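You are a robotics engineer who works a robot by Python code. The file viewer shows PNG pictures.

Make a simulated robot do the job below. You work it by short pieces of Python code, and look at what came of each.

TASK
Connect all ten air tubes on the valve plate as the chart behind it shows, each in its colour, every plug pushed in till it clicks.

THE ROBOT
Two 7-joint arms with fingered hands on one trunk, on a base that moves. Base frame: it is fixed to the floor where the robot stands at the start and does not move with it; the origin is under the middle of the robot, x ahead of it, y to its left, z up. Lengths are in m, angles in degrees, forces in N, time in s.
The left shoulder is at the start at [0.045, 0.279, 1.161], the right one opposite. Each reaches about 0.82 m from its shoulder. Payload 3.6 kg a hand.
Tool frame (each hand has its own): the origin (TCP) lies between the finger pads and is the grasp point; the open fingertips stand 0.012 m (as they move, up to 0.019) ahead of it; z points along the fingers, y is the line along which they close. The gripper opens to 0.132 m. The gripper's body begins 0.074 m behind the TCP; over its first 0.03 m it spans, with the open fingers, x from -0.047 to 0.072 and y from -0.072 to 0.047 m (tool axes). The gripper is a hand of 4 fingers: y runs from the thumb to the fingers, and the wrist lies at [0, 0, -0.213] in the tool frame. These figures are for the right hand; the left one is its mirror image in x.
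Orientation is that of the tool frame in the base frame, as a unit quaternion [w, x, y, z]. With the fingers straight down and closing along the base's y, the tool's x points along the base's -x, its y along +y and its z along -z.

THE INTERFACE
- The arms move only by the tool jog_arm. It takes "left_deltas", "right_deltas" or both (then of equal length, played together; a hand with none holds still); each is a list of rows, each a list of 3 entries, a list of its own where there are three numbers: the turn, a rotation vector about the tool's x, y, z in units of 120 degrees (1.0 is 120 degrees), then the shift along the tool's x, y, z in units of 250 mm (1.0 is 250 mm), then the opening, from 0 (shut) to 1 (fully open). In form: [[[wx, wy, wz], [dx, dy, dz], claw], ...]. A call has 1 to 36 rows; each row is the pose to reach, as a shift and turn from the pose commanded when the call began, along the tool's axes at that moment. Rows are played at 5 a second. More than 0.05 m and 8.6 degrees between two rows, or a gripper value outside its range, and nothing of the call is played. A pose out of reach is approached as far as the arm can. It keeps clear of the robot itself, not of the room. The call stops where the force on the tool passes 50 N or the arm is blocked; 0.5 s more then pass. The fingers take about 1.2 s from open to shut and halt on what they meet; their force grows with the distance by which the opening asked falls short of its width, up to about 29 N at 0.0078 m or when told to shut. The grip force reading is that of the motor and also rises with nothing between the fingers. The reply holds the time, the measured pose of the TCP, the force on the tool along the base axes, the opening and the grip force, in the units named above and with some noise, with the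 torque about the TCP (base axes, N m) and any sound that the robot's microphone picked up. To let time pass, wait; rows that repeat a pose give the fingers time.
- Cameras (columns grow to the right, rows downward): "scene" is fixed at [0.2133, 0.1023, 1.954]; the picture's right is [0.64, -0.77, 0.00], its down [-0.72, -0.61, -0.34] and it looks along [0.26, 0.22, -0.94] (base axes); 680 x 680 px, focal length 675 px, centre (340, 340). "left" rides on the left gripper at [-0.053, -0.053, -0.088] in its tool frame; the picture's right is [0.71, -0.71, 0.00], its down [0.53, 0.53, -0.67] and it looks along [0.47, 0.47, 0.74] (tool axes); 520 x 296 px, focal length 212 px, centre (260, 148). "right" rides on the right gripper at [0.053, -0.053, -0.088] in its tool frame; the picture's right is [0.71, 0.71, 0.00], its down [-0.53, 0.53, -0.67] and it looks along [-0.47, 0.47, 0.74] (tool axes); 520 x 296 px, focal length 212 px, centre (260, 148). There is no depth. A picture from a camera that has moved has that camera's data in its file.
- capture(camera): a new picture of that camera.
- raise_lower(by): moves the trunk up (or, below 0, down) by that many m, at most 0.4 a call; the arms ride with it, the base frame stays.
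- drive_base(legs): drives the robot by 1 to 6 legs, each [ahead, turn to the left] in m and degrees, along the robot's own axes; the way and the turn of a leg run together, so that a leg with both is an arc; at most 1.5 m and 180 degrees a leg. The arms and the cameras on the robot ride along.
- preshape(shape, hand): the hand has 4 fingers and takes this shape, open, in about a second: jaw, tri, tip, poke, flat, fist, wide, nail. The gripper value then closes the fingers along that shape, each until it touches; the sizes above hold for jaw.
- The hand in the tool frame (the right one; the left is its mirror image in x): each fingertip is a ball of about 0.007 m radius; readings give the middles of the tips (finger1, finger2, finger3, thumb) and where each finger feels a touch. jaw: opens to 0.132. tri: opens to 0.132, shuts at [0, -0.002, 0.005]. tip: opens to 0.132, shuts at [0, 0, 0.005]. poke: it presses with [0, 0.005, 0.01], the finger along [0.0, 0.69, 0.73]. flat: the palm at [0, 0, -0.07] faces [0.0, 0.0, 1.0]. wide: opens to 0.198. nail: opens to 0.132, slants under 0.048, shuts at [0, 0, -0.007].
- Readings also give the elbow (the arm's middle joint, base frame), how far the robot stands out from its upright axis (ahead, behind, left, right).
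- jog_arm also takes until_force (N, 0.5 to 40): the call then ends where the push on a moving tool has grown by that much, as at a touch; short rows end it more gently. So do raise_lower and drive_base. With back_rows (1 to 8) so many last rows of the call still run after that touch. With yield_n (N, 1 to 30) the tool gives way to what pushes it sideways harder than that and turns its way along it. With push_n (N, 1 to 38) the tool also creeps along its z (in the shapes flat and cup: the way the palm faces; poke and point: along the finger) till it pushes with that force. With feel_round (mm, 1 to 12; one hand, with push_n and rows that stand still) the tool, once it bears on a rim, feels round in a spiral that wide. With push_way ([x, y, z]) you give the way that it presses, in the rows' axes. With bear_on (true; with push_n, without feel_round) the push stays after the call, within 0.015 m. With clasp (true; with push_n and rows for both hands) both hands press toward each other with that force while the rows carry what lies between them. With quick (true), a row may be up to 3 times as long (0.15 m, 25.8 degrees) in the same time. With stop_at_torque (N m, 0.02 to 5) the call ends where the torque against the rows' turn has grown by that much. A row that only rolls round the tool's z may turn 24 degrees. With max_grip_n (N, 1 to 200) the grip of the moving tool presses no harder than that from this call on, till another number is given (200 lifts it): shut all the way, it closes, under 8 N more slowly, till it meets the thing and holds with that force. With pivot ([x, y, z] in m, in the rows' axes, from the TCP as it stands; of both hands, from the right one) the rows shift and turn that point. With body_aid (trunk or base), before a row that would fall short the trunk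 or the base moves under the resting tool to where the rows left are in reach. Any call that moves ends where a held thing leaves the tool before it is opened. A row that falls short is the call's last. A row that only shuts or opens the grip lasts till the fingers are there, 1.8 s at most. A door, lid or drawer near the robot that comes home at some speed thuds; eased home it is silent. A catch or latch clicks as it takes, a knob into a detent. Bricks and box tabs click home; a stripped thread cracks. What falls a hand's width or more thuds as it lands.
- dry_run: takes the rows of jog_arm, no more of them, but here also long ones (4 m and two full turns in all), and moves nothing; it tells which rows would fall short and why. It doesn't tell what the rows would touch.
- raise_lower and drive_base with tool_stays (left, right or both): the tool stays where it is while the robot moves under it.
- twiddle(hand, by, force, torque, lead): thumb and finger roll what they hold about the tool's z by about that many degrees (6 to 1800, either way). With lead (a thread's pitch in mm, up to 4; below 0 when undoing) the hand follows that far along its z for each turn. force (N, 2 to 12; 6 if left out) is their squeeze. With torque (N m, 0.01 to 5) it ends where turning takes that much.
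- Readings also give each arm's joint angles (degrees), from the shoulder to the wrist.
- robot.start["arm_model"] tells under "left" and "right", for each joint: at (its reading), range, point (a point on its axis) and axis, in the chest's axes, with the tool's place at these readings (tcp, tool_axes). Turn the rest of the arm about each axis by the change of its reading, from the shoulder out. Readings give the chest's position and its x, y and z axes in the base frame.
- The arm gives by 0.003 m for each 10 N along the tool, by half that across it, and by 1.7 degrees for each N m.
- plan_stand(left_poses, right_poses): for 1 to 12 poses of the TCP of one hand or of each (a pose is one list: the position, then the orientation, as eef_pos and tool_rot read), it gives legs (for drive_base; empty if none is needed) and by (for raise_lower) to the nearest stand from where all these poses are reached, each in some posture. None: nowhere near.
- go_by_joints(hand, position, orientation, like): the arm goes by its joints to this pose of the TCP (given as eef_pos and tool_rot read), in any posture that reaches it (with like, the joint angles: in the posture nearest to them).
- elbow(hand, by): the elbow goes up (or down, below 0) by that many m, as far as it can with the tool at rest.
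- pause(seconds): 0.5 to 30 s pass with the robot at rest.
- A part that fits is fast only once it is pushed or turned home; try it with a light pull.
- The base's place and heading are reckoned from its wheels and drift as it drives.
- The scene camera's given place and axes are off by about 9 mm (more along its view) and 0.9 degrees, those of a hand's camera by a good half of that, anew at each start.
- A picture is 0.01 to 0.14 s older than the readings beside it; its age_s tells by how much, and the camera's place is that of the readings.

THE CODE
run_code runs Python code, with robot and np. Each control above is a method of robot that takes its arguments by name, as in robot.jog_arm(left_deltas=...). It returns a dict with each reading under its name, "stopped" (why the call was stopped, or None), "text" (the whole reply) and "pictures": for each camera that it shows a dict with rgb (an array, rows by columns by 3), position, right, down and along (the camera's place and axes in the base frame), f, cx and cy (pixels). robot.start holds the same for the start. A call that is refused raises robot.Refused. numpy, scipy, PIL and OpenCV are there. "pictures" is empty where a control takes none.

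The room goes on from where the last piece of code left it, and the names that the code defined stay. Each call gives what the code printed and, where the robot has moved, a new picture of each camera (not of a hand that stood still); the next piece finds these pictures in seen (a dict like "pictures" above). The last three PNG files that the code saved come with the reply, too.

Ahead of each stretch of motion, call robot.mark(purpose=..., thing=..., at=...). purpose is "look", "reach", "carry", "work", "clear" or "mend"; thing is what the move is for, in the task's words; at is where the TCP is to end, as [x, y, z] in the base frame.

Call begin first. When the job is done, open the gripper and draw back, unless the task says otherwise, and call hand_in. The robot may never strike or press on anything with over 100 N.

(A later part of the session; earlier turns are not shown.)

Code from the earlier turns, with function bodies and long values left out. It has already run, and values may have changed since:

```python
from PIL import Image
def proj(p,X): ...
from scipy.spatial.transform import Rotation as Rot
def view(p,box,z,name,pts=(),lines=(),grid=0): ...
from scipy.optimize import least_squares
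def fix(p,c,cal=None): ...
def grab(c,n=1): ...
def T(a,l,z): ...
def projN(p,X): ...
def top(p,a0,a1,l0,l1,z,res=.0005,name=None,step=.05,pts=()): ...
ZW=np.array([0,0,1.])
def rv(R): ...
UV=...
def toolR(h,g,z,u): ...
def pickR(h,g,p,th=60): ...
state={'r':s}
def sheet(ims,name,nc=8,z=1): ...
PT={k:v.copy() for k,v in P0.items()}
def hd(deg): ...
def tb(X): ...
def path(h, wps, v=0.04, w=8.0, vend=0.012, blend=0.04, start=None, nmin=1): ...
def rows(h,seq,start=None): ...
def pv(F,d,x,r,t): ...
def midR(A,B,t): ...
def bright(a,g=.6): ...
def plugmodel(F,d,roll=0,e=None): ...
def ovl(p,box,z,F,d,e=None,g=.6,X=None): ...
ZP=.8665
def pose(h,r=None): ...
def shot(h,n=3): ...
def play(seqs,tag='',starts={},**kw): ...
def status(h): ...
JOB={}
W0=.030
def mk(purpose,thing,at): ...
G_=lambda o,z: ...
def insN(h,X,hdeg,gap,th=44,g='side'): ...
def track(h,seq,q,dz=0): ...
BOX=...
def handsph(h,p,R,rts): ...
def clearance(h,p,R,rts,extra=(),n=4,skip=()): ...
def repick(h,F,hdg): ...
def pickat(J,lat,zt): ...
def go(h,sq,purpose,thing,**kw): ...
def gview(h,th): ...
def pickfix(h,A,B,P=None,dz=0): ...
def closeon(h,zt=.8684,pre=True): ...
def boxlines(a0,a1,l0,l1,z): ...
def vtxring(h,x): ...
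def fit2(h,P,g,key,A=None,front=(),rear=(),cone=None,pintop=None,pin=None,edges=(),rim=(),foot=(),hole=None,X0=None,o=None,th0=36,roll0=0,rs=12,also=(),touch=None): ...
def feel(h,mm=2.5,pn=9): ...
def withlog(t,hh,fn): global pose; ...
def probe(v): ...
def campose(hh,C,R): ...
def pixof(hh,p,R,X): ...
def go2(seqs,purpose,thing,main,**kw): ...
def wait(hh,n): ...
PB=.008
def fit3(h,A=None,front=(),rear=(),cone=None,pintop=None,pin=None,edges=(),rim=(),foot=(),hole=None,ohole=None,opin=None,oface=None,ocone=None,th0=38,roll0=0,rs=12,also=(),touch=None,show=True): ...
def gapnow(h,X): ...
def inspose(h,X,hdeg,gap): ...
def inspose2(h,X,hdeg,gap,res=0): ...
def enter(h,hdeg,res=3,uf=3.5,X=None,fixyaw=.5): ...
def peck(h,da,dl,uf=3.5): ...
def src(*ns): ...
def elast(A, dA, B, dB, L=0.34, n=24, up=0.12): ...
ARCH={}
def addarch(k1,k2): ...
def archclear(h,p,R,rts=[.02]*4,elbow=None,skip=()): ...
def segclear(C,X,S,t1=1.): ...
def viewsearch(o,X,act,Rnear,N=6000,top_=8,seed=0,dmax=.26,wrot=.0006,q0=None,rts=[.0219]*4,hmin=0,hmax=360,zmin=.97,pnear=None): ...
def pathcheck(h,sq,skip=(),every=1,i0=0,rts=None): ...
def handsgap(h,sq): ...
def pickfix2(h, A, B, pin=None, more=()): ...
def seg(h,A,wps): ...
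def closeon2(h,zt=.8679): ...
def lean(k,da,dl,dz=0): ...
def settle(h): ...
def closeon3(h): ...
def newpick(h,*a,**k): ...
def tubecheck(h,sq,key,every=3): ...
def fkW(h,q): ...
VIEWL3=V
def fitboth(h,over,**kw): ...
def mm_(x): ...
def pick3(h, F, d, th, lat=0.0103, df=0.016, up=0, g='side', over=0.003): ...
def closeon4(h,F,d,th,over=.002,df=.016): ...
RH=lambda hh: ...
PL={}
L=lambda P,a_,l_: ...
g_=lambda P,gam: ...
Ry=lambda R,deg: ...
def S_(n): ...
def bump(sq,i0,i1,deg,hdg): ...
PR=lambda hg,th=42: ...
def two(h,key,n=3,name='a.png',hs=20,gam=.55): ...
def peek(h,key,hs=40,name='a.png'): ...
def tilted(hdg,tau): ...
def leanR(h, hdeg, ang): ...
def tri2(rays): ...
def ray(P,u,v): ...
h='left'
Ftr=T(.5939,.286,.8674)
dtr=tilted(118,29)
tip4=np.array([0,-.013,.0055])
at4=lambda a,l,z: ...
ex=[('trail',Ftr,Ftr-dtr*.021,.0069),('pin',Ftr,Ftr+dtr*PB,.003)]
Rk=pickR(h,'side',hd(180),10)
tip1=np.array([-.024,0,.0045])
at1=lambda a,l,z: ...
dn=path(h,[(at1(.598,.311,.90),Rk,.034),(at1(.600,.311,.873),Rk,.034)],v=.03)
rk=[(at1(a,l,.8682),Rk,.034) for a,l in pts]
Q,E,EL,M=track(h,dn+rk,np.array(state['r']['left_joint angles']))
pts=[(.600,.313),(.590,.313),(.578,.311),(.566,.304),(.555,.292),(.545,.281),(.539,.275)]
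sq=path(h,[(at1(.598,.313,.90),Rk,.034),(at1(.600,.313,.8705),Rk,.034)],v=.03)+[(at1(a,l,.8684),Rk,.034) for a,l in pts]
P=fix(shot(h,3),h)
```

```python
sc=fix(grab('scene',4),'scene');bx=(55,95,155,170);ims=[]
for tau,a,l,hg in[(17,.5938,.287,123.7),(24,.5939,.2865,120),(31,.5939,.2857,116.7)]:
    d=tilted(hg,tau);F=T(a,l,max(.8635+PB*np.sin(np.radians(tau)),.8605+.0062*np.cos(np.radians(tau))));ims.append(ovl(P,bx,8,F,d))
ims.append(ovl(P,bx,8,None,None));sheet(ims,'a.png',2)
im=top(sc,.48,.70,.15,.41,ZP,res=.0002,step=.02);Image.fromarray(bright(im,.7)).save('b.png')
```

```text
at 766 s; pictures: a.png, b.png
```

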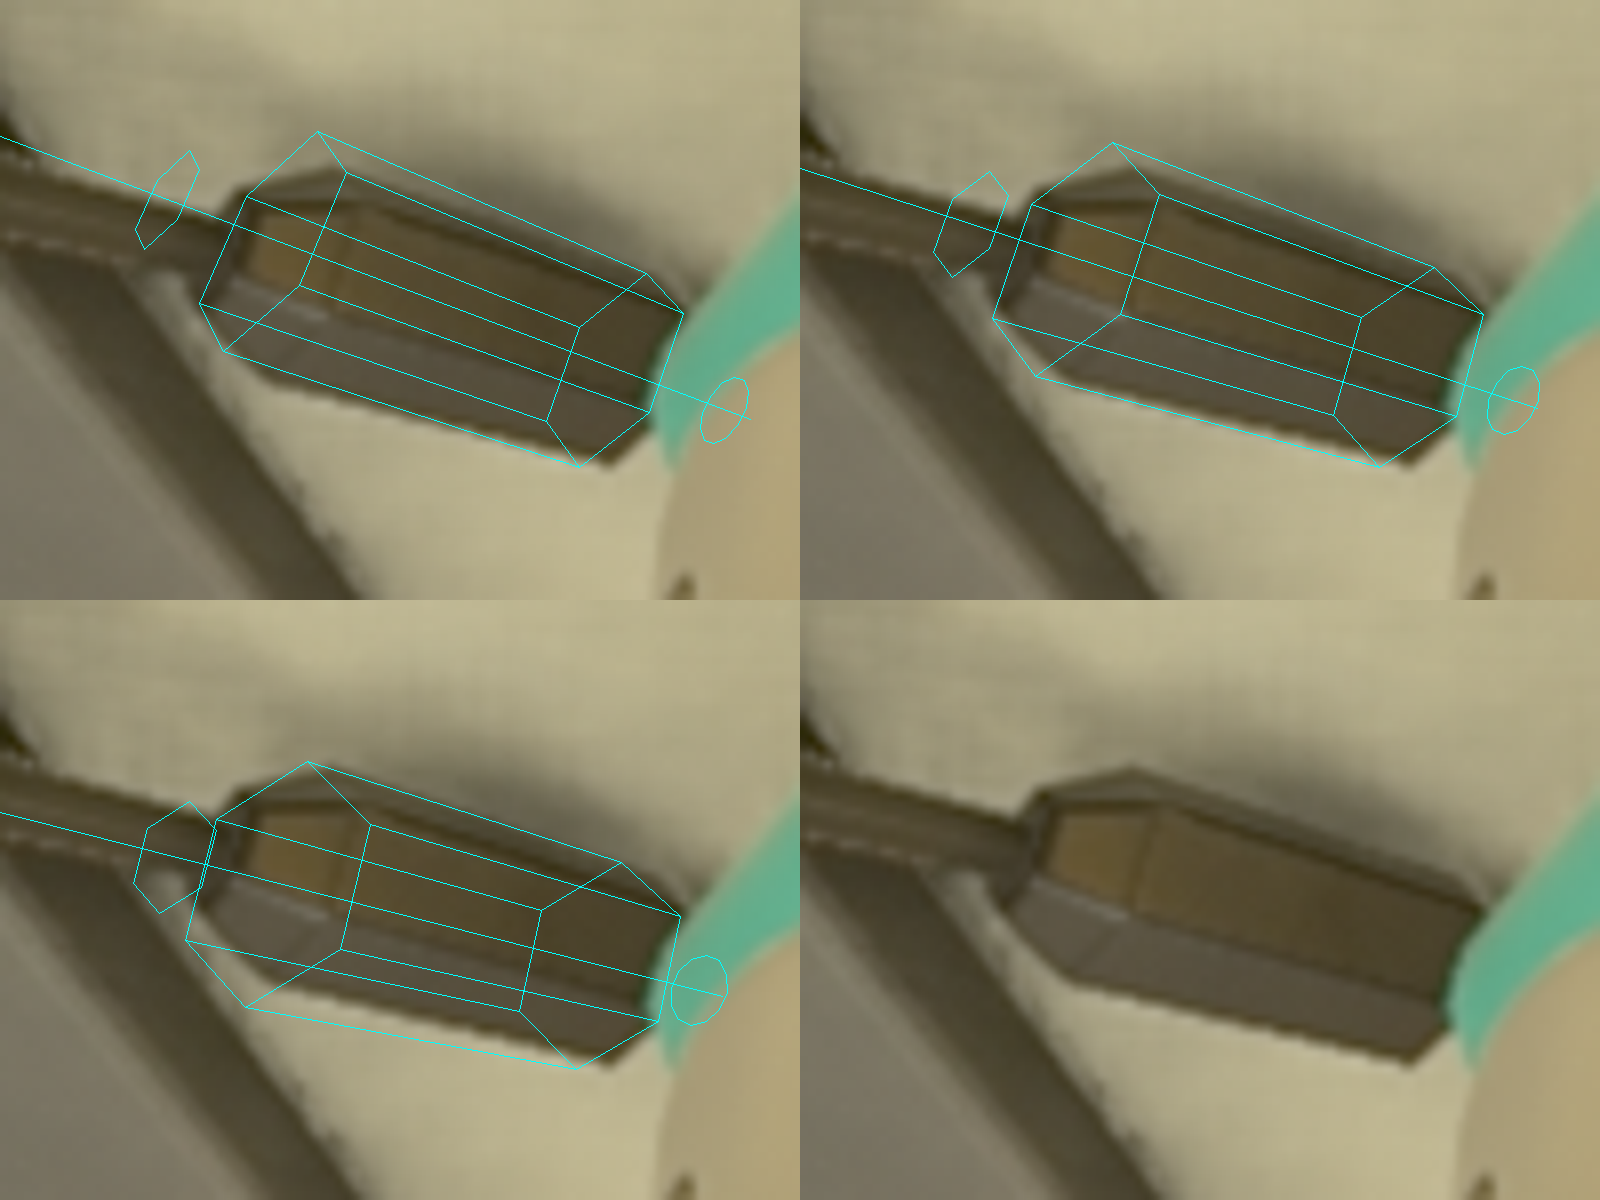

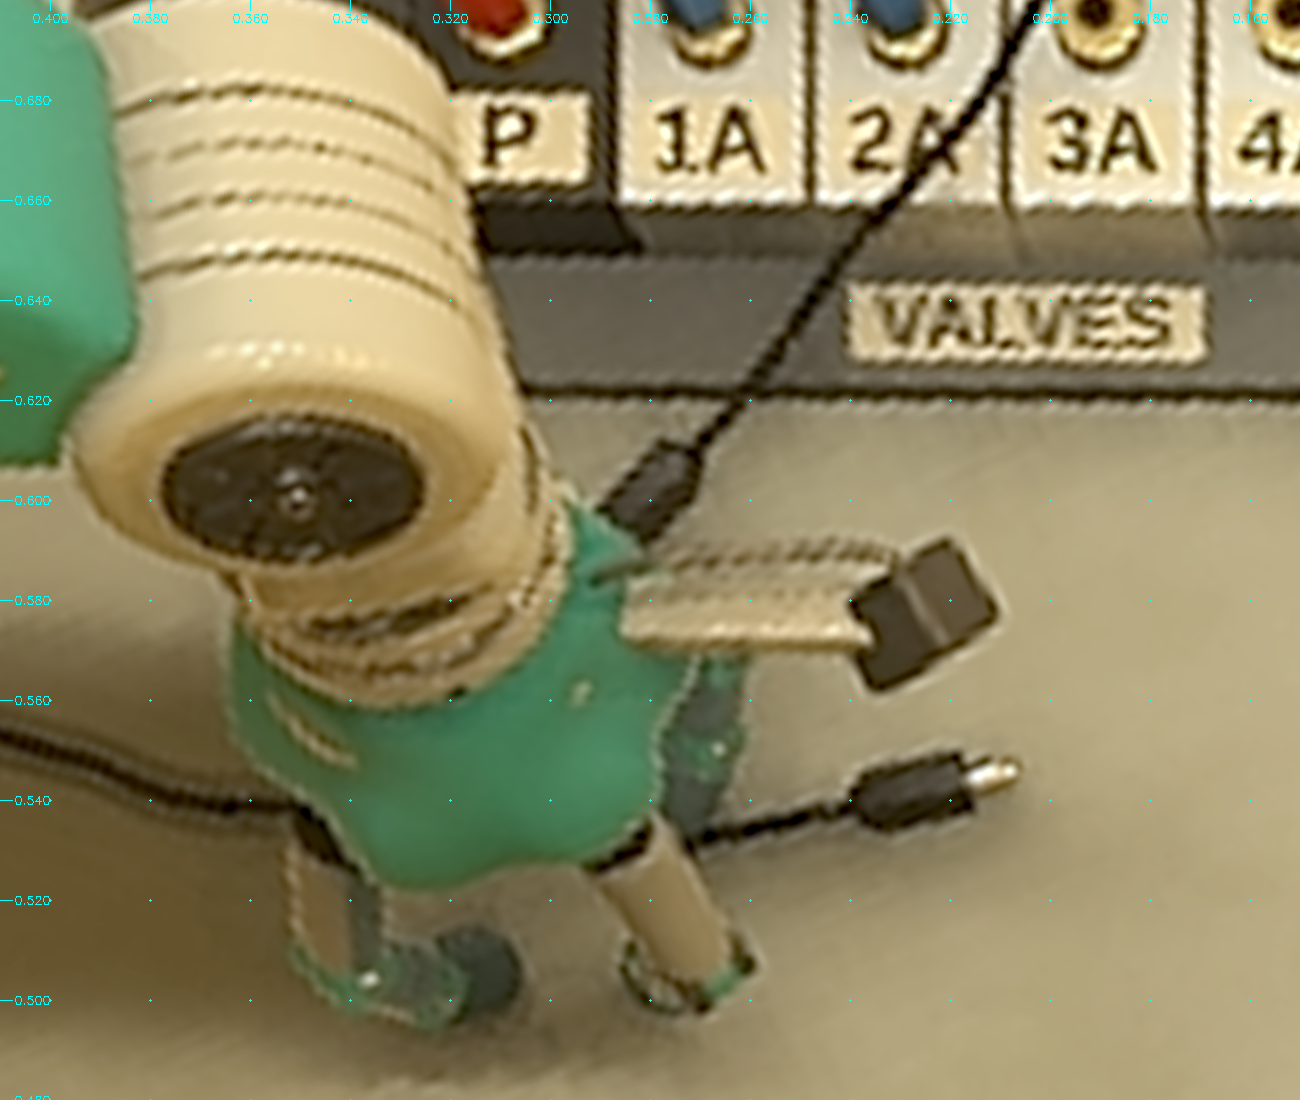

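```python
Ftr=T(.5927,.2868,.8669);dtr=tilted(120,25)
ARCH['BLOW','tr']=elast(PT['BLOW']+[0,0,.0237],ZW,Ftr-dtr*.0237,-dtr)
PL['bk3R']=(T(.5445,.216,ZP),281)
def pick5(h,F,d,th,roll,lat=.0103,df=.016,up=0,g='side',over=.003):
    e=np.cross(d,ZW);e/=np.linalg.norm(e);n=Rot.from_rotvec(np.radians(roll)*d).as_matrix()@np.cross(e,d);t=np.radians(th);z=np.sin(t)*d-np.cos(t)*n;u=np.cos(t)*d+np.sin(t)*n;R=toolR(h,g,z,u)
    return F-d*df+n*(over+up)-R@(-lat*UV[h,g]+[0,0,.0045]),R
qR=np.array(state['r']['right_joint angles'])
for th in(44,50):
  for roll in(-8,-14,-20):
    p_,R_=pick5('right',Ftr,dtr,th,roll,.0125,over=.002);rt=[.0219]*4
    print(th,roll,tb(p_).round(3),clearance('right',p_,R_,rt,n=4),archclear('right',p_,R_,rt)[:3])
for hh in(228,236,244):
    p_,R_=insN('right',PT['B3'],hh,0,40);print(hh,clearance('right',p_-[0,0,.009],R_,[.013,.013,.004,.006],n=4,skip=('B3',)),archclear('right',p_-[0,0,.009],R_,[.013,.013,.004,.006],skip=[('BLOW','tr')])[:3])
print(tb(VIEWL3[0]))
```

```text
44 -8 [0.593 0.283 0.884] [('valve', 0.8, 'f1.1.8'), ('plate', 3.6, 'f1.0.2'), ('table', 5.0, 'f2.0.0'), ('A1', 23.9, 'f1.2.0')] [('REG-P', 3, 'cam'), ('BLOW-tr', 7, 'f2.0.0'), ('A1-CO', 9, 'cam')]
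44 -14 [0.592 0.282 0.883] [('table', 3.6, 'f2.0.0'), ('valve', 4.1, 'f1.1.8'), ('plate', 5.2, 'f1.0.0'), ('A1', 26.5, 'f1.2.0')] [('BLOW-tr', 7, 'f1.0.0'), ('REG-P', 14, 'cam'), ('A1-CO', 16, 'cam')]
44 -20 [0.59  0.281 0.883] [('table', 2.2, 'f2.0.0'), ('plate', 6.8, 'f1.0.0'), ('valve', 7.2, 'f1.1.5'), ('A1', 29.3, 'f1.2.0')] [('BLOW-tr', 7, 'f1.0.0'), ('A1-CO', 24, 'cam'), ('REG-P', 25, 'cam')]
50 -8 [0.593 0.282 0.885] [('valve', -1.9, 'f1.1.8'), ('plate', 3.0, 'f1.0.2'), ('table', 4.8, 'f2.0.0'), ('A1', 21.8, 'f1.2.0')] [('A1-CO', 0, 'cam'), ('REG-P', 3, 'cam'), ('BLOW-tr', 8, 'f1.0.0')]
50 -14 [0.592 0.281 0.884] [('valve', 0.9, 'f1.1.8'), ('table', 3.3, 'f2.0.0'), ('plate', 4.8, 'f1.0.2'), ('A1', 24.0, 'f1.2.0')] [('A1-CO', 7, 'cam'), ('BLOW-tr', 8, 'f1.0.0'), ('REG-P', 12, 'cam')]
50 -20 [0.591 0.28  0.884] [('table', 1.9, 'f2.0.0'), ('valve', 4.1, 'f1.1.8'), ('plate', 6.6, 'f1.0.0'), ('A1', 26.5, 'f1.2.0')] [('BLOW-tr', 8, 'f1.0.0'), ('A1-CO', 16, 'cam'), ('REG-P', 22, 'cam')]
228 [('B4', 0.8, 'f3.1.0'), ('A3', 4.0, 'f4.1.2'), ('A4', 6.3, 'f4.1.8'), ('valve', 7.0, 'f4.1.0')] [('A2-GO', 26, 'f1.2.0'), ('B2-GI', 26, 'f1.0.5'), ('B1-CI', 61, 'f1.1.0')]
236 [('B4', 0.4, 'f3.1.0'), ('A4', 2.7, 'f4.1.8'), ('valve', 7.0, 'f4.1.0'), ('A3', 8.4, 'f4.1.0')] [('B2-GI', 28, 'f1.0.5'), ('A2-GO', 30, 'f1.1.5'), ('B1-CI', 64, 'f1.1.0')]
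244 [('B4', 0.4, 'f3.1.0'), ('A4', 2.0, 'f4.1.5'), ('valve', 7.0, 'f4.1.0'), ('coil', 9.5, 'f3.1.0')] [('B2-GI', 30, 'f1.0.2'), ('A2-GO', 33, 'f1.1.2'), ('B1-CI', 67, 'f1.0.5')]
[0.7463 0.3909 0.9717]
at 766 s; pictures: none, as the robot has not moved
```

```python
act=insN('right',PT['B3'],230,.008,37)
qL=np.array(state['r']['left_joint angles'])
tr_=ARCH.pop(('BLOW','tr'))
print('front-left');c1=viewsearch('left',PT['B3'],act,[pose('left')[1],leanR('left',150,30),pickR('left','side',hd(90),20)],N=5000,hmin=100,hmax=185,q0=qL,pnear=T(.58,.36,1.0))
print('left');c2=viewsearch('left',PT['B3'],act,[VIEWL3[1]],N=4000,hmin=40,hmax=130,q0=qL,pnear=VIEWL3[0])
ARCH['BLOW','tr']=tr_
print(type(c1),len(c1),[type(x) for x in c1[0]] if c1 else None)
```

```text
front-left
0 cost 0.354 az 142 el 45 d 0.226 rot 79 [436.  69.] tcp [0.682 0.2   1.061] z [ 0.12 -0.91 -0.39] ('A2', 95.0, 'f4.1.0') ('A2-GO', 26, 'f3.2.0') [  87   58 -113   97 -152  -30 -108] [0.49 0.56 1.32]
1 cost 0.385 az 141 el 49 d 0.244 rot 72 [440. 140.] tcp [0.686 0.209 1.074] z [ 0.1  -0.98 -0.17] ('B1', 108.0, 'f3.2.0') ('REG-P', 13, 'palm') [  80   57 -110   91 -145  -44  -92] [0.49 0.56 1.29]
2 cost 0.436 az 145 el 55 d 0.243 rot 56 [399.  63.] tcp [0.709 0.213 1.071] z [ 0.28 -0.82 -0.49] ('A2', 111.6, 'f4.1.0') ('A2-GO', 17, 'f3.2.0') [  95   59 -118  102 -140  -18  -93] [0.49 0.55 1.36]
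42 candidates {'P': 8, 'REG-P': 14, 'A2-GO': 4, 'A1-CO': 8, 'A1': 1, 'ik': 4}
left
0 cost 0.264 az 126 el 34 d 0.233 rot 56 [454.  34.] tcp [0.58  0.262 0.958] z [ 0.18 -0.23 -0.96] ('A1', 64.4, 'f4.1.0') ('A1-CO', 57, 'f4.2.0') [  93   54 -116  124 -117   39  106] [0.51 0.53 1.35]
1 cost 0.326 az 98 el 54 d 0.256 rot 45 [381.  74.] tcp [0.652 0.279 1.028] z [ 0.   -0.03 -1.  ] ('A1', 87.0, 'f4.0.0') ('A1-CO', 12, 'f4.1.0') [ 106   48 -116  102  -70   53   60] [0.51 0.49 1.4 ]
72 candidates {'REG-P': 10, 'P': 4, 'A1-CO': 21, 'A1': 1, 'B2-GI': 10, 'chart': 14, 'B1': 2, 'B1-CI': 3, 'A2-GO': 4, 'GO': 1}
<class 'list'> 3 [<class 'numpy.ndarray'>, <class 'numpy.ndarray'>]
at 766 s; pictures: none, as the robot has not moved
```

```python
tr_=ARCH.pop(('BLOW','tr'))
Rs=[pickR('left','side',hd(a_),t_) for a_ in(60,90,120,150) for t_ in(-35,-10,15)]
c3=viewsearch('left',PT['B3'],act,Rs,N=14000,hmin=100,hmax=175,q0=qL,pnear=T(.56,.38,.98),dmax=.29,seed=3,top_=12,wrot=.0002)
ARCH['BLOW','tr']=tr_
```

```text
0 cost 0.299 az 143 el 39 d 0.255 rot 53 [37. 32.] tcp [0.683 0.287 1.078] z [ 0.85  0.24 -0.46] ('A1', 113.1, 'f1.1.0') ('A1-CO', 32, 'f1.0.0') [ 110   35 -125  128 -145   88 -116] [0.53 0.41 1.4 ]
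1 cost 0.316 az 143 el 38 d 0.281 rot 22 [ 41. 188.] tcp [0.59  0.342 0.972] z [-0.3  -0.08 -0.95] ('P', 61.3, 'f2.1.0') ('REG-P', 29, 'palm') [  94   55 -116  100  -61   59 -156] [0.5  0.53 1.35]
2 cost 0.325 az 147 el 36 d 0.257 rot 9 [74. 66.] tcp [0.623 0.332 0.971] z [ 0.13 -0.16 -0.98] ('P', 48.3, 'f2.0.0') ('REG-P', 17, 'f2.2.0') [  98   60 -121  115  -95   37 -114] [0.49 0.55 1.37]
3 cost 0.329 az 148 el 32 d 0.276 rot 34 [ 27. 217.] tcp [0.63  0.348 1.019] z [ 0.36  0.63 -0.69] ('P', 81.4, 'f2.1.0') ('REG-P', 25, 'f2.1.0') [ 103   34 -119  115 -108   88 -126] [0.54 0.42 1.37]
4 cost 0.350 az 133 el 54 d 0.274 rot 33 [65. 87.] tcp [0.724 0.286 1.09 ] z [ 0.62  0.34 -0.71] ('chart', 131.0, 'f3.1.0') ('A1-CO', 23, 'f1.0.0') [ 113   38 -118  110 -117   72 -156] [0.52 0.42 1.43]
5 cost 0.353 az 147 el 38 d 0.283 rot 18 [ 40. 159.] tcp [0.633 0.346 1.025] z [ 0.22  0.44 -0.87] ('P', 88.9, 'f2.0.0') ('REG-P', 20, 'f2.1.0') [ 107   44 -119  114  -99   73 -131] [0.52 0.46 1.4 ]
6 cost 0.357 az 148 el 36 d 0.268 rot 16 [ 70. 187.] tcp [0.607 0.33  0.973] z [-0.09  0.12 -0.99] ('P', 50.4, 'f2.1.0') ('REG-P', 26, 'f2.2.0') [  99   50 -117  107  -80   58 -142] [0.52 0.5  1.37]
7 cost 0.358 az 147 el 33 d 0.282 rot 10 [ 86. 232.] tcp [0.592 0.338 0.966] z [-0.12  0.17 -0.98] ('P', 57.5, 'f2.1.0') ('REG-P', 42, 'f2.2.0') [  98   49 -117  108  -81   61 -149] [0.52 0.5  1.36]
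8 cost 0.359 az 146 el 43 d 0.262 rot 34 [65. 91.] tcp [0.679 0.307 1.055] z [ 0.53  0.4  -0.75] ('P', 99.8, 'f1.0.2') ('A1-CO', 15, 'f2.0.0') [ 110   39 -119  116 -115   75 -129] [0.53 0.43 1.41]
9 cost 0.360 az 150 el 22 d 0.267 rot 31 [ 80. 128.] tcp [0.616 0.336 0.962] z [ 0.42  0.11 -0.9 ] ('P', 49.6, 'f2.0.0') ('REG-P', 35, 'f2.1.0') [  97   51 -123  126 -133   59  -98] [0.51 0.52 1.36]
10 cost 0.362 az 150 el 47 d 0.223 rot 37 [ 86. 131.] tcp [0.606 0.265 0.955] z [-0.26 -0.54 -0.8 ] ('P', 29.7, 'f2.1.8') ('REG-P', 13, 'palm') [  83   55 -109   94  -39   44 -146] [0.5  0.55 1.3 ]
11 cost 0.370 az 148 el 29 d 0.278 rot 16 [ 88. 167.] tcp [0.6   0.334 0.957] z [ 0.08 -0.01 -1.  ] ('P', 51.4, 'f2.1.0') ('REG-P', 38, 'f2.2.0') [  98   56 -121  117  -98   46 -129] [0.5  0.53 1.37]
304 candidates {'B1-CI': 8, 'A1-CO': 58, 'B1': 6, 'A2-GO': 19, 'P': 15, 'REG-P': 92, 'B2-GI': 4, 'REG': 3, 'ik': 7, 'knob': 1}
at 766 s; pictures: none, as the robot has not moved
```

```python
VIEWL4=c3[11]
sqL=path('left',[(pose('left')[0]+T(.006,0,.03),None,.034),(T(.535,.36,.96),midR(pose('left')[1],VIEWL4[1],.45),.03),(T(.555,.44,.975),VIEWL4[1],.03)],v=.035)
pathcheck('left',sqL,i0=1)
pk,Rp=pick5('right',Ftr,dtr,44,-16,.0125,up=.008,over=.002);pR0,RR0=pose('right')
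print(np.degrees(np.linalg.norm(rv(RR0.T@Rp))))
sqR=path('right',[(T(.68,-.10,1.0),midR(RR0,Rp,.1),W0),(T(.575,.0,1.02),midR(RR0,Rp,.5),W0),(T(.55,.16,.99),midR(RR0,Rp,.9),W0),(pk-Rp[:,2]*.05+T(-.004,.012,0),Rp,W0),(pk,Rp,W0)],v=.04)
Q,E,EL,M=track('right',sqR,qR)
for i,(p,R,w) in enumerate(sqR): print(i,tb(p).round(3),Q[i].round(),M[i].min().round(),EL[i].round(3),E[i].round(4))
pathcheck('right',sqR);pathcheck('right',sqR[:-3])
```

```text
left 12 rows; err 0.0000 margin 17 elbow l 0.50..0.63 [(43.9, 'table', 'f2.0.0', 1), (57, 'BLOW-tr', 'f1.1.0', 1), (70.2, 'knob', 'f2.1.0', 11), (71.5, 'plate', 'f2.1.0', 1), (78.6, 'valve', 'f2.1.5', 1), (84, 'REG-P', 'f2.2.0', 11)]
45.99736603631988
0 [ 0.699 -0.098  0.967] [  66.   34.  -64.   75. -104.   98.   -3.] 17.0 [ 0.526 -0.278  1.197] 0.0
1 [ 0.679 -0.096  0.996] [  67.   39.  -62.   85. -101.   99.    0.] 16.0 [ 0.521 -0.301  1.209] 0.0
2 [ 0.651 -0.072  1.006] [ 66.  41. -62.  94. -99.  97.   4.] 18.0 [ 0.517 -0.311  1.211] 0.0
3 [ 0.622 -0.045  1.011] [ 66.  41. -62. 102. -99.  94.   8.] 21.0 [ 0.516 -0.313  1.21 ] 0.0
4 [ 0.594 -0.018  1.016] [ 66.  41. -63. 109. -99.  91.  12.] 24.0 [ 0.516 -0.311  1.207] 0.0
5 [0.573 0.015 1.017] [  66.   38.  -64.  112. -101.   89.   14.] 26.0 [ 0.52  -0.298  1.202] 0.0
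6 [0.567 0.053 1.01 ] [  66.   33.  -65.  111. -104.   85.   14.] 30.0 [ 0.527 -0.273  1.194] 0.0
7 [0.561 0.091 1.003] [  67.   28.  -67.  109. -107.   82.   14.] 33.0 [ 0.531 -0.248  1.186] 0.0
8 [0.555 0.13  0.996] [  67.   23.  -68.  105. -109.   79.   12.] 36.0 [ 0.533 -0.222  1.179] 0.0
9 [0.553 0.168 0.986] [  67.   18.  -70.  100. -111.   75.   10.] 40.0 [ 0.533 -0.193  1.172] 0.0
10 [0.562 0.203 0.97 ] [  68.   12.  -71.   92. -112.   72.    7.] 35.0 [ 0.53  -0.161  1.167] 0.0
11 [0.572 0.237 0.954] [  69.    6.  -72.   82. -112.   68.    3.] 29.0 [ 0.525 -0.128  1.164] 0.0
12 [0.58  0.265 0.941] [  70.    1.  -73.   72. -111.   65.   -2.] 24.0 [ 0.517 -0.099  1.163] 0.0
13 [0.585 0.278 0.92 ] [  69.   -3.  -74.   65. -111.   62.   -6.] 20.0 [ 0.508 -0.081  1.156] 0.0
14 [0.587 0.282 0.902] [  68.   -5.  -75.   61. -111.   60.   -8.] 18.0 [ 0.501 -0.074  1.149] 0.0
15 [0.588 0.284 0.89 ] [  68.   -6.  -76.   58. -110.   58.   -9.] 17.0 [ 0.497 -0.069  1.146] 0.0
right 16 rows; err 0.0000 margin 16 elbow l -0.31..-0.07 [(9, 'BLOW-tr', 'f1.0.0', 15), (10.1, 'table', 'f2.0.0', 15), (11.2, 'valve', 'f1.1.5', 15), (13.4, 'plate', 'f1.0.0', 15), (21, 'REG-P', 'cam', 15), (23, 'A1-CO', 'cam', 15)]
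right 13 rows; err 0.0000 margin 16 elbow l -0.31..-0.10 [(31, 'BLOW-tr', 'f1.1.0', 11), (45, 'A1-CO', 'cam', 12), (48.3, 'valve', 'f1.1.0', 12), (51, 'REG-P', 'cam', 12), (51.1, 'A1', 'f1.1.2', 12), (51.1, 'CUP', 'f3.0.0', 0)]
at 766 s; pictures: none, as the robot has not moved
```

```python
for hg,th,a,l in[(180,15,.55,.44),(165,20,.55,.44),(150,20,.55,.44),(150,25,.54,.45),(135,20,.56,.44)]:
    Rw=pickR('left','side',hd(hg),th)
    sqL=path('left',[(pose('left')[0]+T(.006,0,.03),None,.034),(T(.535,.36,.955),midR(pose('left')[1],Rw,.5),.03),(T(a,l,.975),Rw,.03)],v=.035)
    print(hg,th);pathcheck('left',sqL,i0=1)
    s2=path('left',[(*VIEWL4,.03)],start=sqL[-1][:2]);Q,E,EL,M=track('left',sqL+s2,qL);print('   then view: elbow',EL[len(sqL):,1].max().round(3),Q[-1].round())
print(tb(VIEWL4[1]@UV['left','side']))
```

```text
180 15
left 8 rows; err 0.0000 margin 24 elbow l 0.50..0.59 [(45.5, 'table', 'f1.0.0', 1), (57, 'BLOW-tr', 'f1.1.0', 1), (69.6, 'knob', 'f2.1.5', 6), (74, 'REG-P', 'palm', 7), (74.4, 'plate', 'f2.1.0', 1), (80.4, 'valve', 'f1.1.8', 1)]
   then view: elbow 0.591 [  96.   57. -118.  117.  -99.   48. -130.]
165 20
left 8 rows; err 0.0000 margin 24 elbow l 0.50..0.58 [(45.2, 'table', 'f1.0.0', 1), (57, 'BLOW-tr', 'f1.1.0', 1), (61.2, 'knob', 'f2.1.8', 6), (66, 'REG-P', 'palm', 7), (73.5, 'plate', 'f2.1.0', 1), (81.0, 'valve', 'f1.1.8', 1)]
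   then view: elbow 0.574 [  96.   56. -119.  117.  -99.   47. -130.]
150 20
left 8 rows; err 0.0000 margin 24 elbow l 0.50..0.57 [(45.2, 'table', 'f1.0.0', 1), (57, 'BLOW-tr', 'f1.1.0', 1), (57.9, 'knob', 'f2.1.8', 7), (69, 'REG-P', 'palm', 7), (72.9, 'plate', 'f2.1.0', 1), (80.5, 'valve', 'f2.1.5', 1)]
   then view: elbow 0.566 [  96.   56. -119.  117.  -99.   47. -130.]
150 25
left 8 rows; err 0.0000 margin 24 elbow l 0.50..0.57 [(46.1, 'table', 'f1.0.0', 1), (58, 'BLOW-tr', 'f1.1.0', 1), (61.9, 'knob', 'f2.2.0', 6), (71, 'REG-P', 'palm', 7), (73.3, 'plate', 'f2.1.0', 1), (80.7, 'valve', 'f2.1.5', 1)]
   then view: elbow 0.564 [  96.   56. -119.  117.  -99.   47. -130.]
135 20
left 9 rows; err 0.0000 margin 24 elbow l 0.50..0.56 [(43.8, 'table', 'f1.0.0', 1), (50.9, 'knob', 'f2.1.2', 8), (56, 'BLOW-tr', 'f1.1.0', 1), (62, 'REG-P', 'f2.2.0', 8), (71.6, 'plate', 'f2.1.0', 1), (78.8, 'valve', 'f2.1.8', 1)]
   then view: elbow 0.557 [  97.   56. -119.  117.  -99.   47. -130.]
[-0.2729  0.9614 -0.0356]
at 766 s; pictures: none, as the robot has not moved
```

```python
JOB['right']=dict(h='right',g='side',thing='black tube plug for VALVE 3B',th=44)
r=go2({'left':sqL,'right':sqR},'reach',JOB['right']['thing'],'right',max_grip_n=7)
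def pv3(h,F,d,name='a.png'):
    J=JOB[h];P=fix(shot(h),h);uv=proj(P,F-d*.008).astype(int);bx=(int(uv[0])-45,int(uv[1])-40,int(uv[0])+45,int(uv[1])+40);J['P']=P;J['box']=bx
    sheet([ovl(P,bx,10,F,d,g=.6),ovl(P,bx,10,None,None,g=.6)],name,2)
if r:pv3('right',Ftr,dtr)
```

```text
left rows 16 err 0.0 margins [72. 69. 25. 29. 75. 48. 49.] elbow l 0.501 0.561
right rows 16 err 0.0 margins [100.  17.  71.  32.  52.  16. 158.] elbow l -0.313 -0.069
hands apart 0.077
t770.1 right tcp [0.5878 0.2846 0.8894] F [ 0.1  0.3 -0.6] w 0.03 g 0.0 q [  63   -8  -70   58 -118   63  -11] elb [ 0.49 -0.07  1.13] left extent 0.645
   tips [[21.7, -0.7, 4.8], [0.4, 21.9, 5.2], [-20.8, 0.0, 4.5], [0.0, -20.9, 4.6]] z [884.5 876.2 886.  893.2] touch []
at 770 s; pictures: scene, right, left, a.png
```

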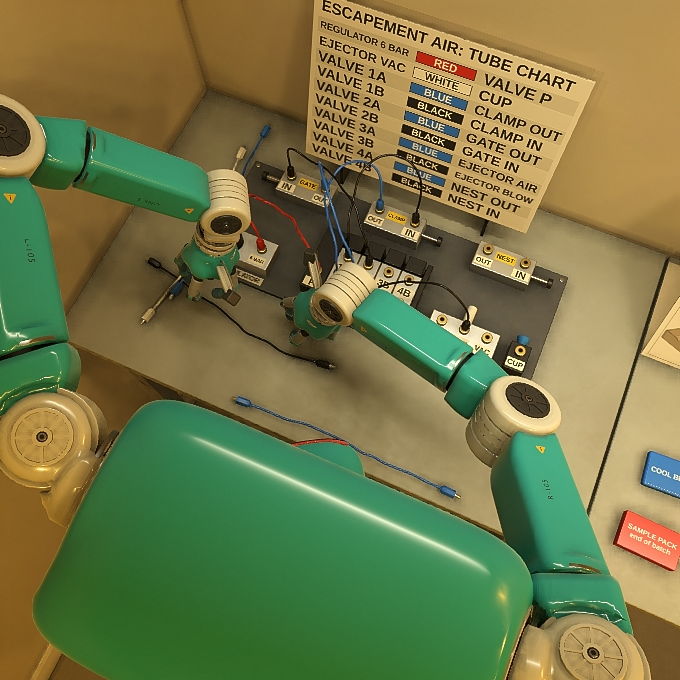

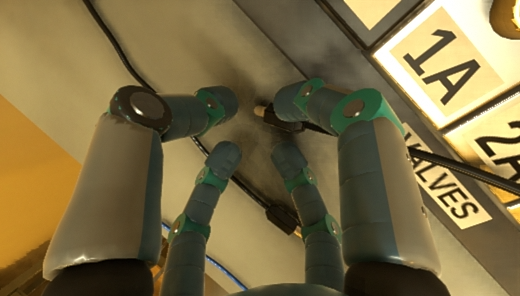

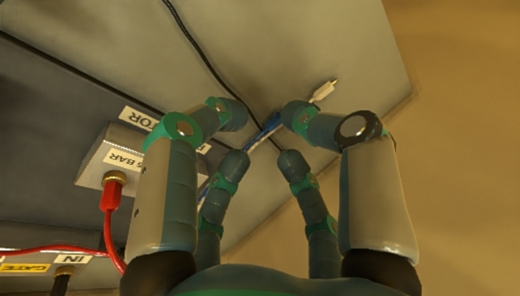

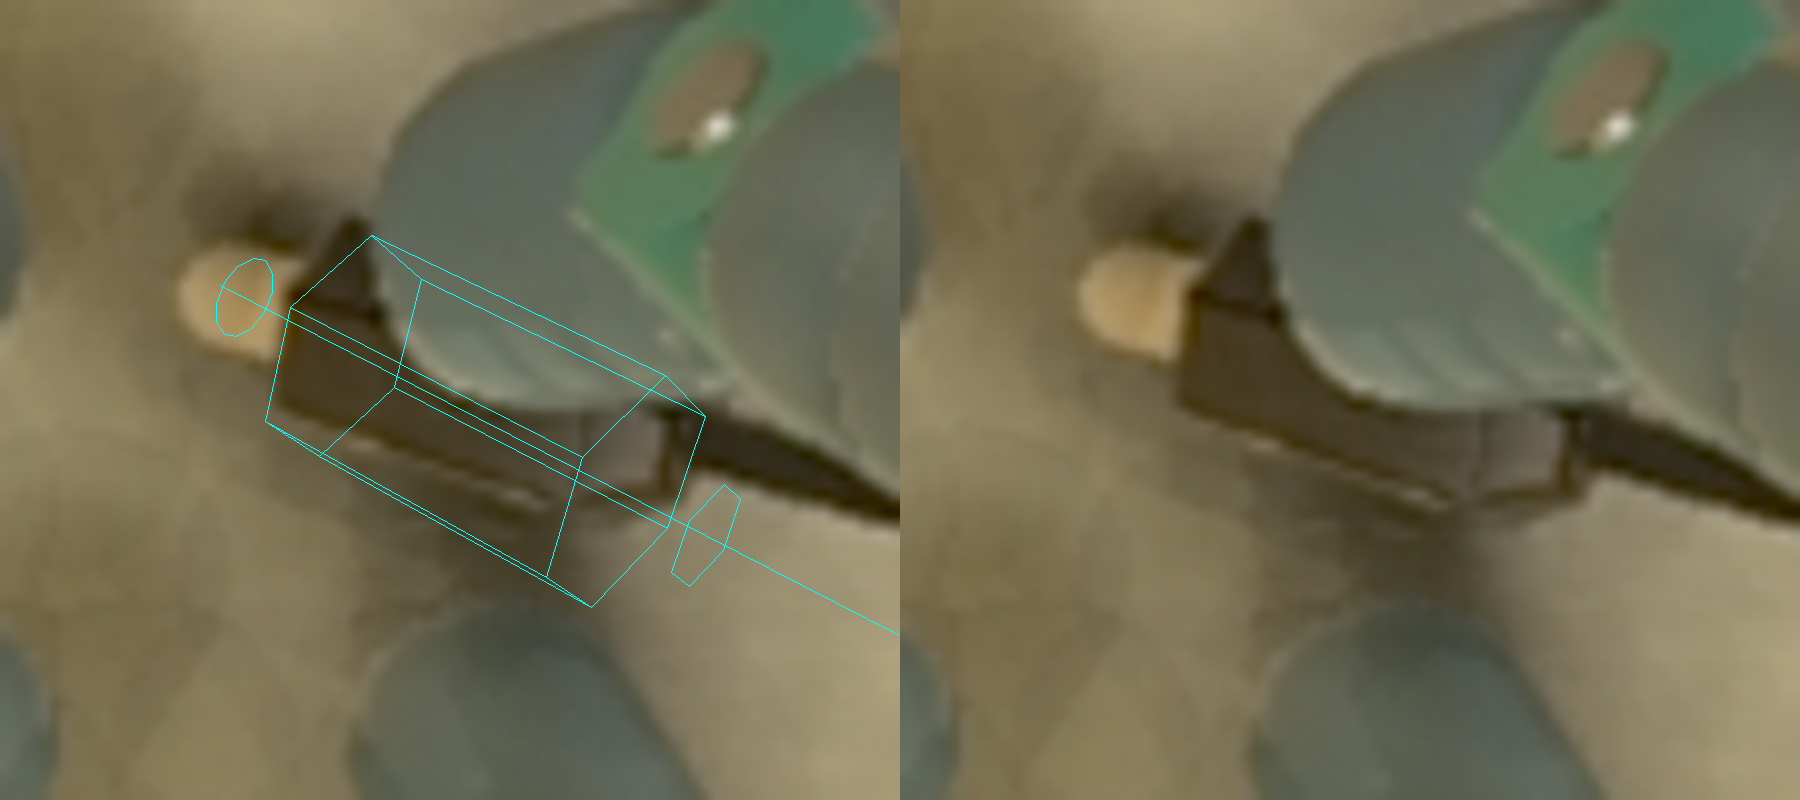

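```python
h='right'
def fittilt(h,F0,hd0,tau0,pin=None,rear=None,verts=(),rverts=(),stau=5,roll0=0):
    J=JOB[h];P=J['P'];g=G_(J['box'][:2],10)
    def un(x):
        tau=x[3];d=tilted(x[2],tau);z=max(.8635+PB*np.sin(np.radians(tau)),.8605+.0062*np.cos(np.radians(tau)))+x[5];return T(x[0],x[1],z),d
    def f(x):
        F,d=un(x);r=[(x[3]-tau0)/stau,x[5]/.001]
        if pin:r+=list(proj(P,F+d*PB)-g(*pin))
        if rear:r+=list(proj(P,F-d*.0237)-g(*rear))
        for vs,xx in((verts,0),(rverts,-.0178)):
            V=np.array([proj(P,pv(F,d,xx,.0069,t+x[4])) for t in range(0,360,60)])
            for v in vs:e=V-g(*v);r+=list(e[np.linalg.norm(e,axis=1).argmin()])
        return np.array(r)
    best=min((least_squares(f,[*tb(F0)[:2],hd0,tau0,r0,0],x_scale=[.001,.001,1,1,1,.001]) for r0 in(-20,0,20)),key=lambda o:o.cost)
    F,d=un(best.x);print(best.x.round(4),best.fun.round(1))
    q=dict(P);q['rgb']=bright(np.asarray(P['rgb']),.6);view(q,J['box'],10,'a.png',lines=[projN(P,np.array(l))[0] for l in plugmodel(F,d,np.radians(best.x[4]))]);return F,d
F2,d2=fittilt(h,Ftr,120,25,pin=(232,298),rear=(675,435),verts=[(355,215),(290,290),(280,403)],rverts=[(572,498)])
```

```text
[  0.593    0.2878 131.0927  26.0871  -2.8898  -0.0013] [ 0.2 -1.3  0.8 -0.   1.5 -0.8 -0.7 -0.7 -1.6 -0.6 -1.2  0.   0.8  2.4]
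at 770 s; pictures: a.png
```

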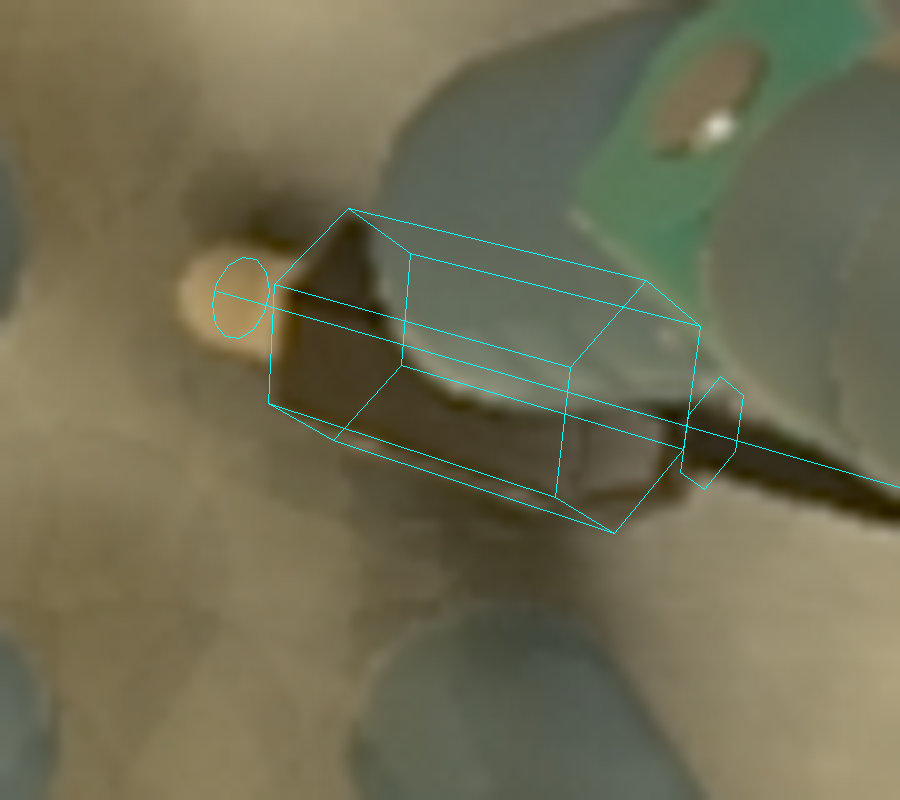

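```python
F2=F2+[0,0,.0008]
for hg in(131,127):
  for roll in(-16,-19):
    d3=tilted(hg,25);F3=F2-d2*.016+d3*.016
    p_,R_=pick5('right',F3,d3,43,roll,.0125,over=.002);rt=[.0219]*4
    print(hg,roll,tb(p_).round(4),clearance('right',p_,R_,rt,n=4),archclear('right',p_,R_,rt,skip=[('BLOW','tr')])[:2])
view(dict(rgb=bright(np.asarray(JOB[h]['P']['rgb']),.7)),(200,0,520,296),3,'a.png',lines=[projN(JOB[h]['P'],ARCH['BLOW','tr'][12:])[0]])
```

```text
131 -16 [0.5923 0.2829 0.8831] [('table', 3.1, 'f2.0.0'), ('valve', 3.1, 'f1.1.5'), ('plate', 5.2, 'f1.0.0'), ('A1', 26.0, 'f1.2.0')] [('REG-P', 17, 'cam'), ('A1-CO', 27, 'cam')]
131 -19 [0.5918 0.2824 0.8829] [('table', 2.4, 'f2.0.0'), ('valve', 4.5, 'f1.1.5'), ('plate', 6.0, 'f1.0.0'), ('A1', 27.2, 'f1.2.0')] [('REG-P', 22, 'cam'), ('A1-CO', 30, 'cam')]
127 -16 [0.5927 0.2836 0.8831] [('valve', 3.1, 'f1.1.5'), ('table', 3.1, 'f2.0.0'), ('plate', 4.8, 'f1.0.0'), ('A1', 25.6, 'f1.2.0')] [('REG-P', 15, 'cam'), ('A1-CO', 24, 'cam')]
127 -19 [0.5922 0.2831 0.8829] [('table', 2.4, 'f2.0.0'), ('valve', 4.5, 'f1.1.5'), ('plate', 5.6, 'f1.0.0'), ('A1', 26.9, 'f1.2.0')] [('REG-P', 21, 'cam'), ('A1-CO', 27, 'cam')]
at 770 s; pictures: a.png
```

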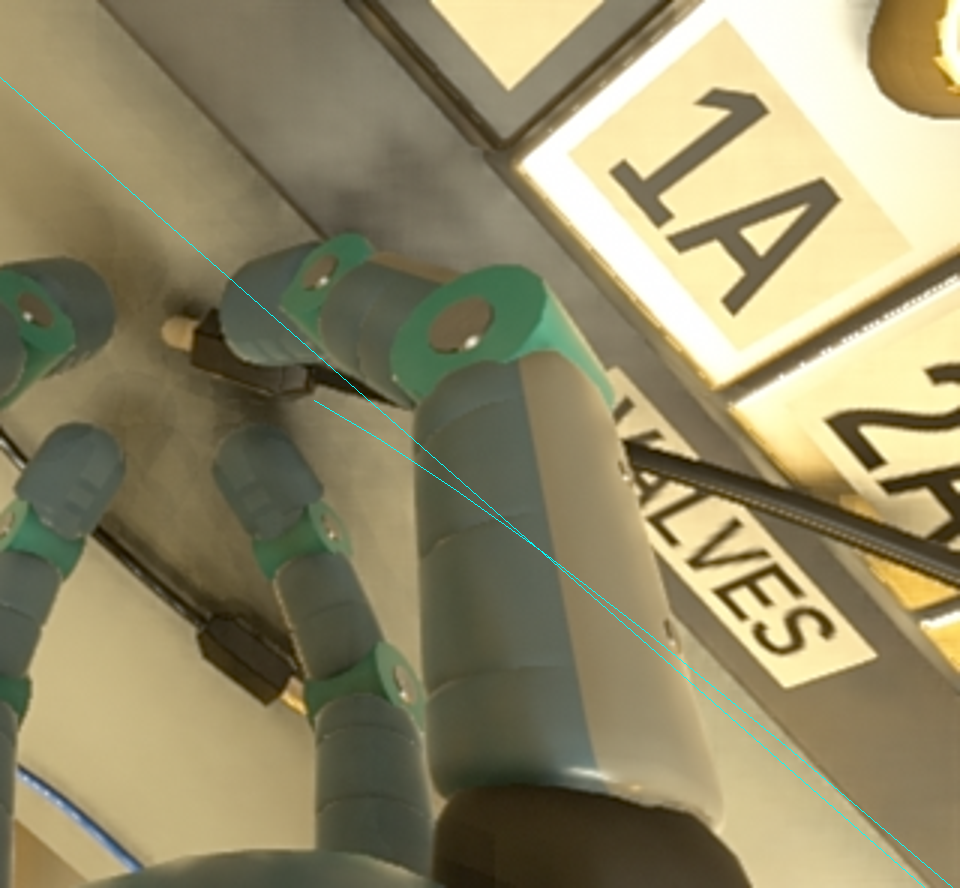

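```python
J=JOB[h];P=J['P'];g=G_(J['box'][:2],10)
view(dict(rgb=bright(np.asarray(P['rgb']),.45)),(J['box'][0]+10,J['box'][1]+12,J['box'][0]+80,J['box'][1]+62),20,'b.png')
for tau in(10,15,20,25,30):
    def un(x):
        d=tilted(x[2],tau);z=max(.8635+PB*np.sin(np.radians(tau)),.8605+.0062*np.cos(np.radians(tau)))+x[4];return T(x[0],x[1],z),d
    def f(x):
        F,d=un(x);r=[x[4]/.002]+list(proj(P,F+d*PB)-g(232,298))+list(proj(P,F-d*.0235)-g(680,438))
        for vs,xx in(([(355,213),(287,288),(279,405)],0),([(578,498)],-.0186)):
            V=np.array([proj(P,pv(F,d,xx,.0069,t+x[3])) for t in range(0,360,60)])
            for v in vs:e=V-g(*v);r+=list(e[np.linalg.norm(e,axis=1).argmin()])
        return np.array(r)
    o=min((least_squares(f,[.593,.287,128,r0,0],x_scale=[.001,.001,1,1,.001]) for r0 in(-20,0,20)),key=lambda o:o.cost);F,d=un(o.x);print(tau,o.x.round(4),round(o.cost,1),tb(F-d*.016).round(4))
```

```text
10 [  0.5911   0.2882 123.8859  -4.4883  -0.0038] 7.9 [0.5999 0.2751 0.8656]
15 [  0.5917   0.288  125.9825  -3.7897  -0.0029] 5.7 [0.6008 0.2754 0.8677]
20 [  0.5924   0.2877 128.0298  -2.4426  -0.0017] 5.3 [0.6017 0.2758 0.8701]
25 [  0.5935   0.2875 130.0671  -0.7003  -0.0006] 8.0 [0.6029 0.2764 0.8731]
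30 [  0.5932   0.2876 132.2421  -1.8483  -0.002 ] 9.4 [0.6025 0.2774 0.8735]
at 770 s; pictures: b.png
```

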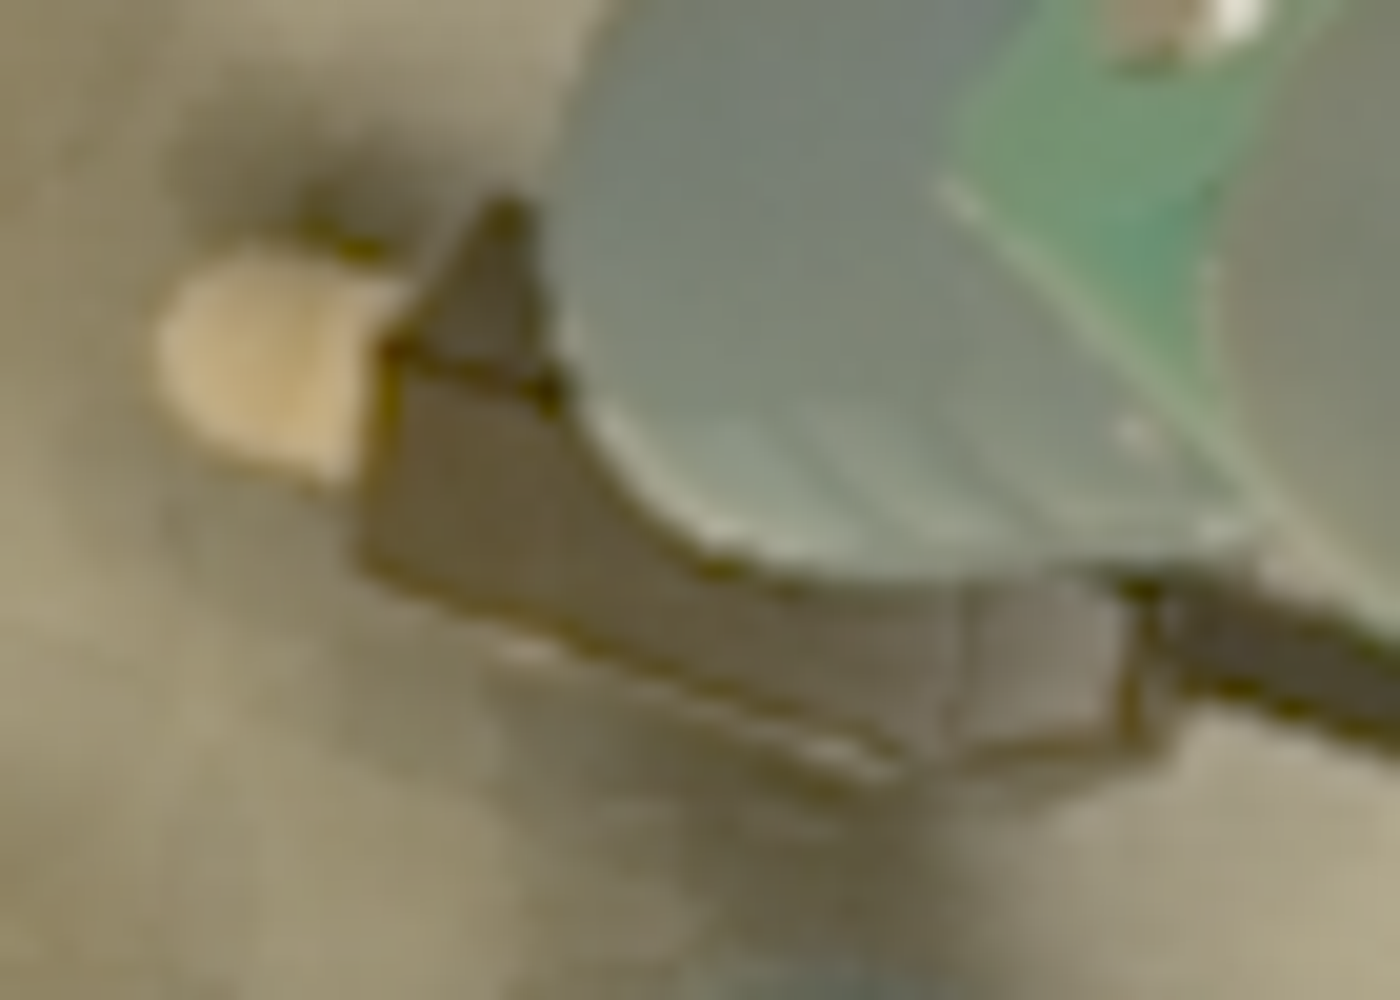

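```python
d3=tilted(128,20);F3=T(.6020,.2759,.8713)+d3*.016
def closeon5(h,F,d,th,roll,over=.002,df=.016):
    P_=lambda lat,up=0:pick5(h,F,d,th,roll,lat,df,up,over=over)
    print(clearance(h,*P_(.0125),[.0195]*4,n=4),archclear(h,*P_(.0125),[.0195]*4,skip=[k for k in ARCH if 'tr' in k])[:2])
    q=[(*P_(.0125,.0035),W0),(*P_(.0125,.001),.028),(*P_(.0125),.024),(*P_(.0112),.019),(*P_(.0100),.014)];q+=[(*q[-1][:2],0)]*2
    mk('reach',JOB[h]['thing'],q[-1][0]);r=play({h:q},max_grip_n=7);status(h);gview(h,th);return r
r=closeon5(h,F3,d3,41,-17,over=.002)
```

```text
[('table', 1.4, 'f2.0.0'), ('valve', 2.4, 'f1.1.8'), ('plate', 4.7, 'f1.0.2'), ('A1', 25.9, 'f1.2.0')] [('REG-P', 16, 'cam'), ('A1-CO', 19, 'cam')]
t777.0 right tcp [0.5933 0.28   0.8809] F [ 0.1  0.6 -0.1] w 0.0246 g 6.4 q [  62   -7  -68   54 -112   61  -26] elb [ 0.49 -0.07  1.13] left extent 0.645
   tips [[15.0, -0.2, 3.3], [0.1, 15.5, 3.1], [-8.6, 0.4, -0.8], [0.2, -13.0, 1.5]] z [877.4 871.5 881.8 885.1] touch [[12, 4, 4], [3, 10, 3], None, None]
at 778 s; pictures: scene, right, a.png
```

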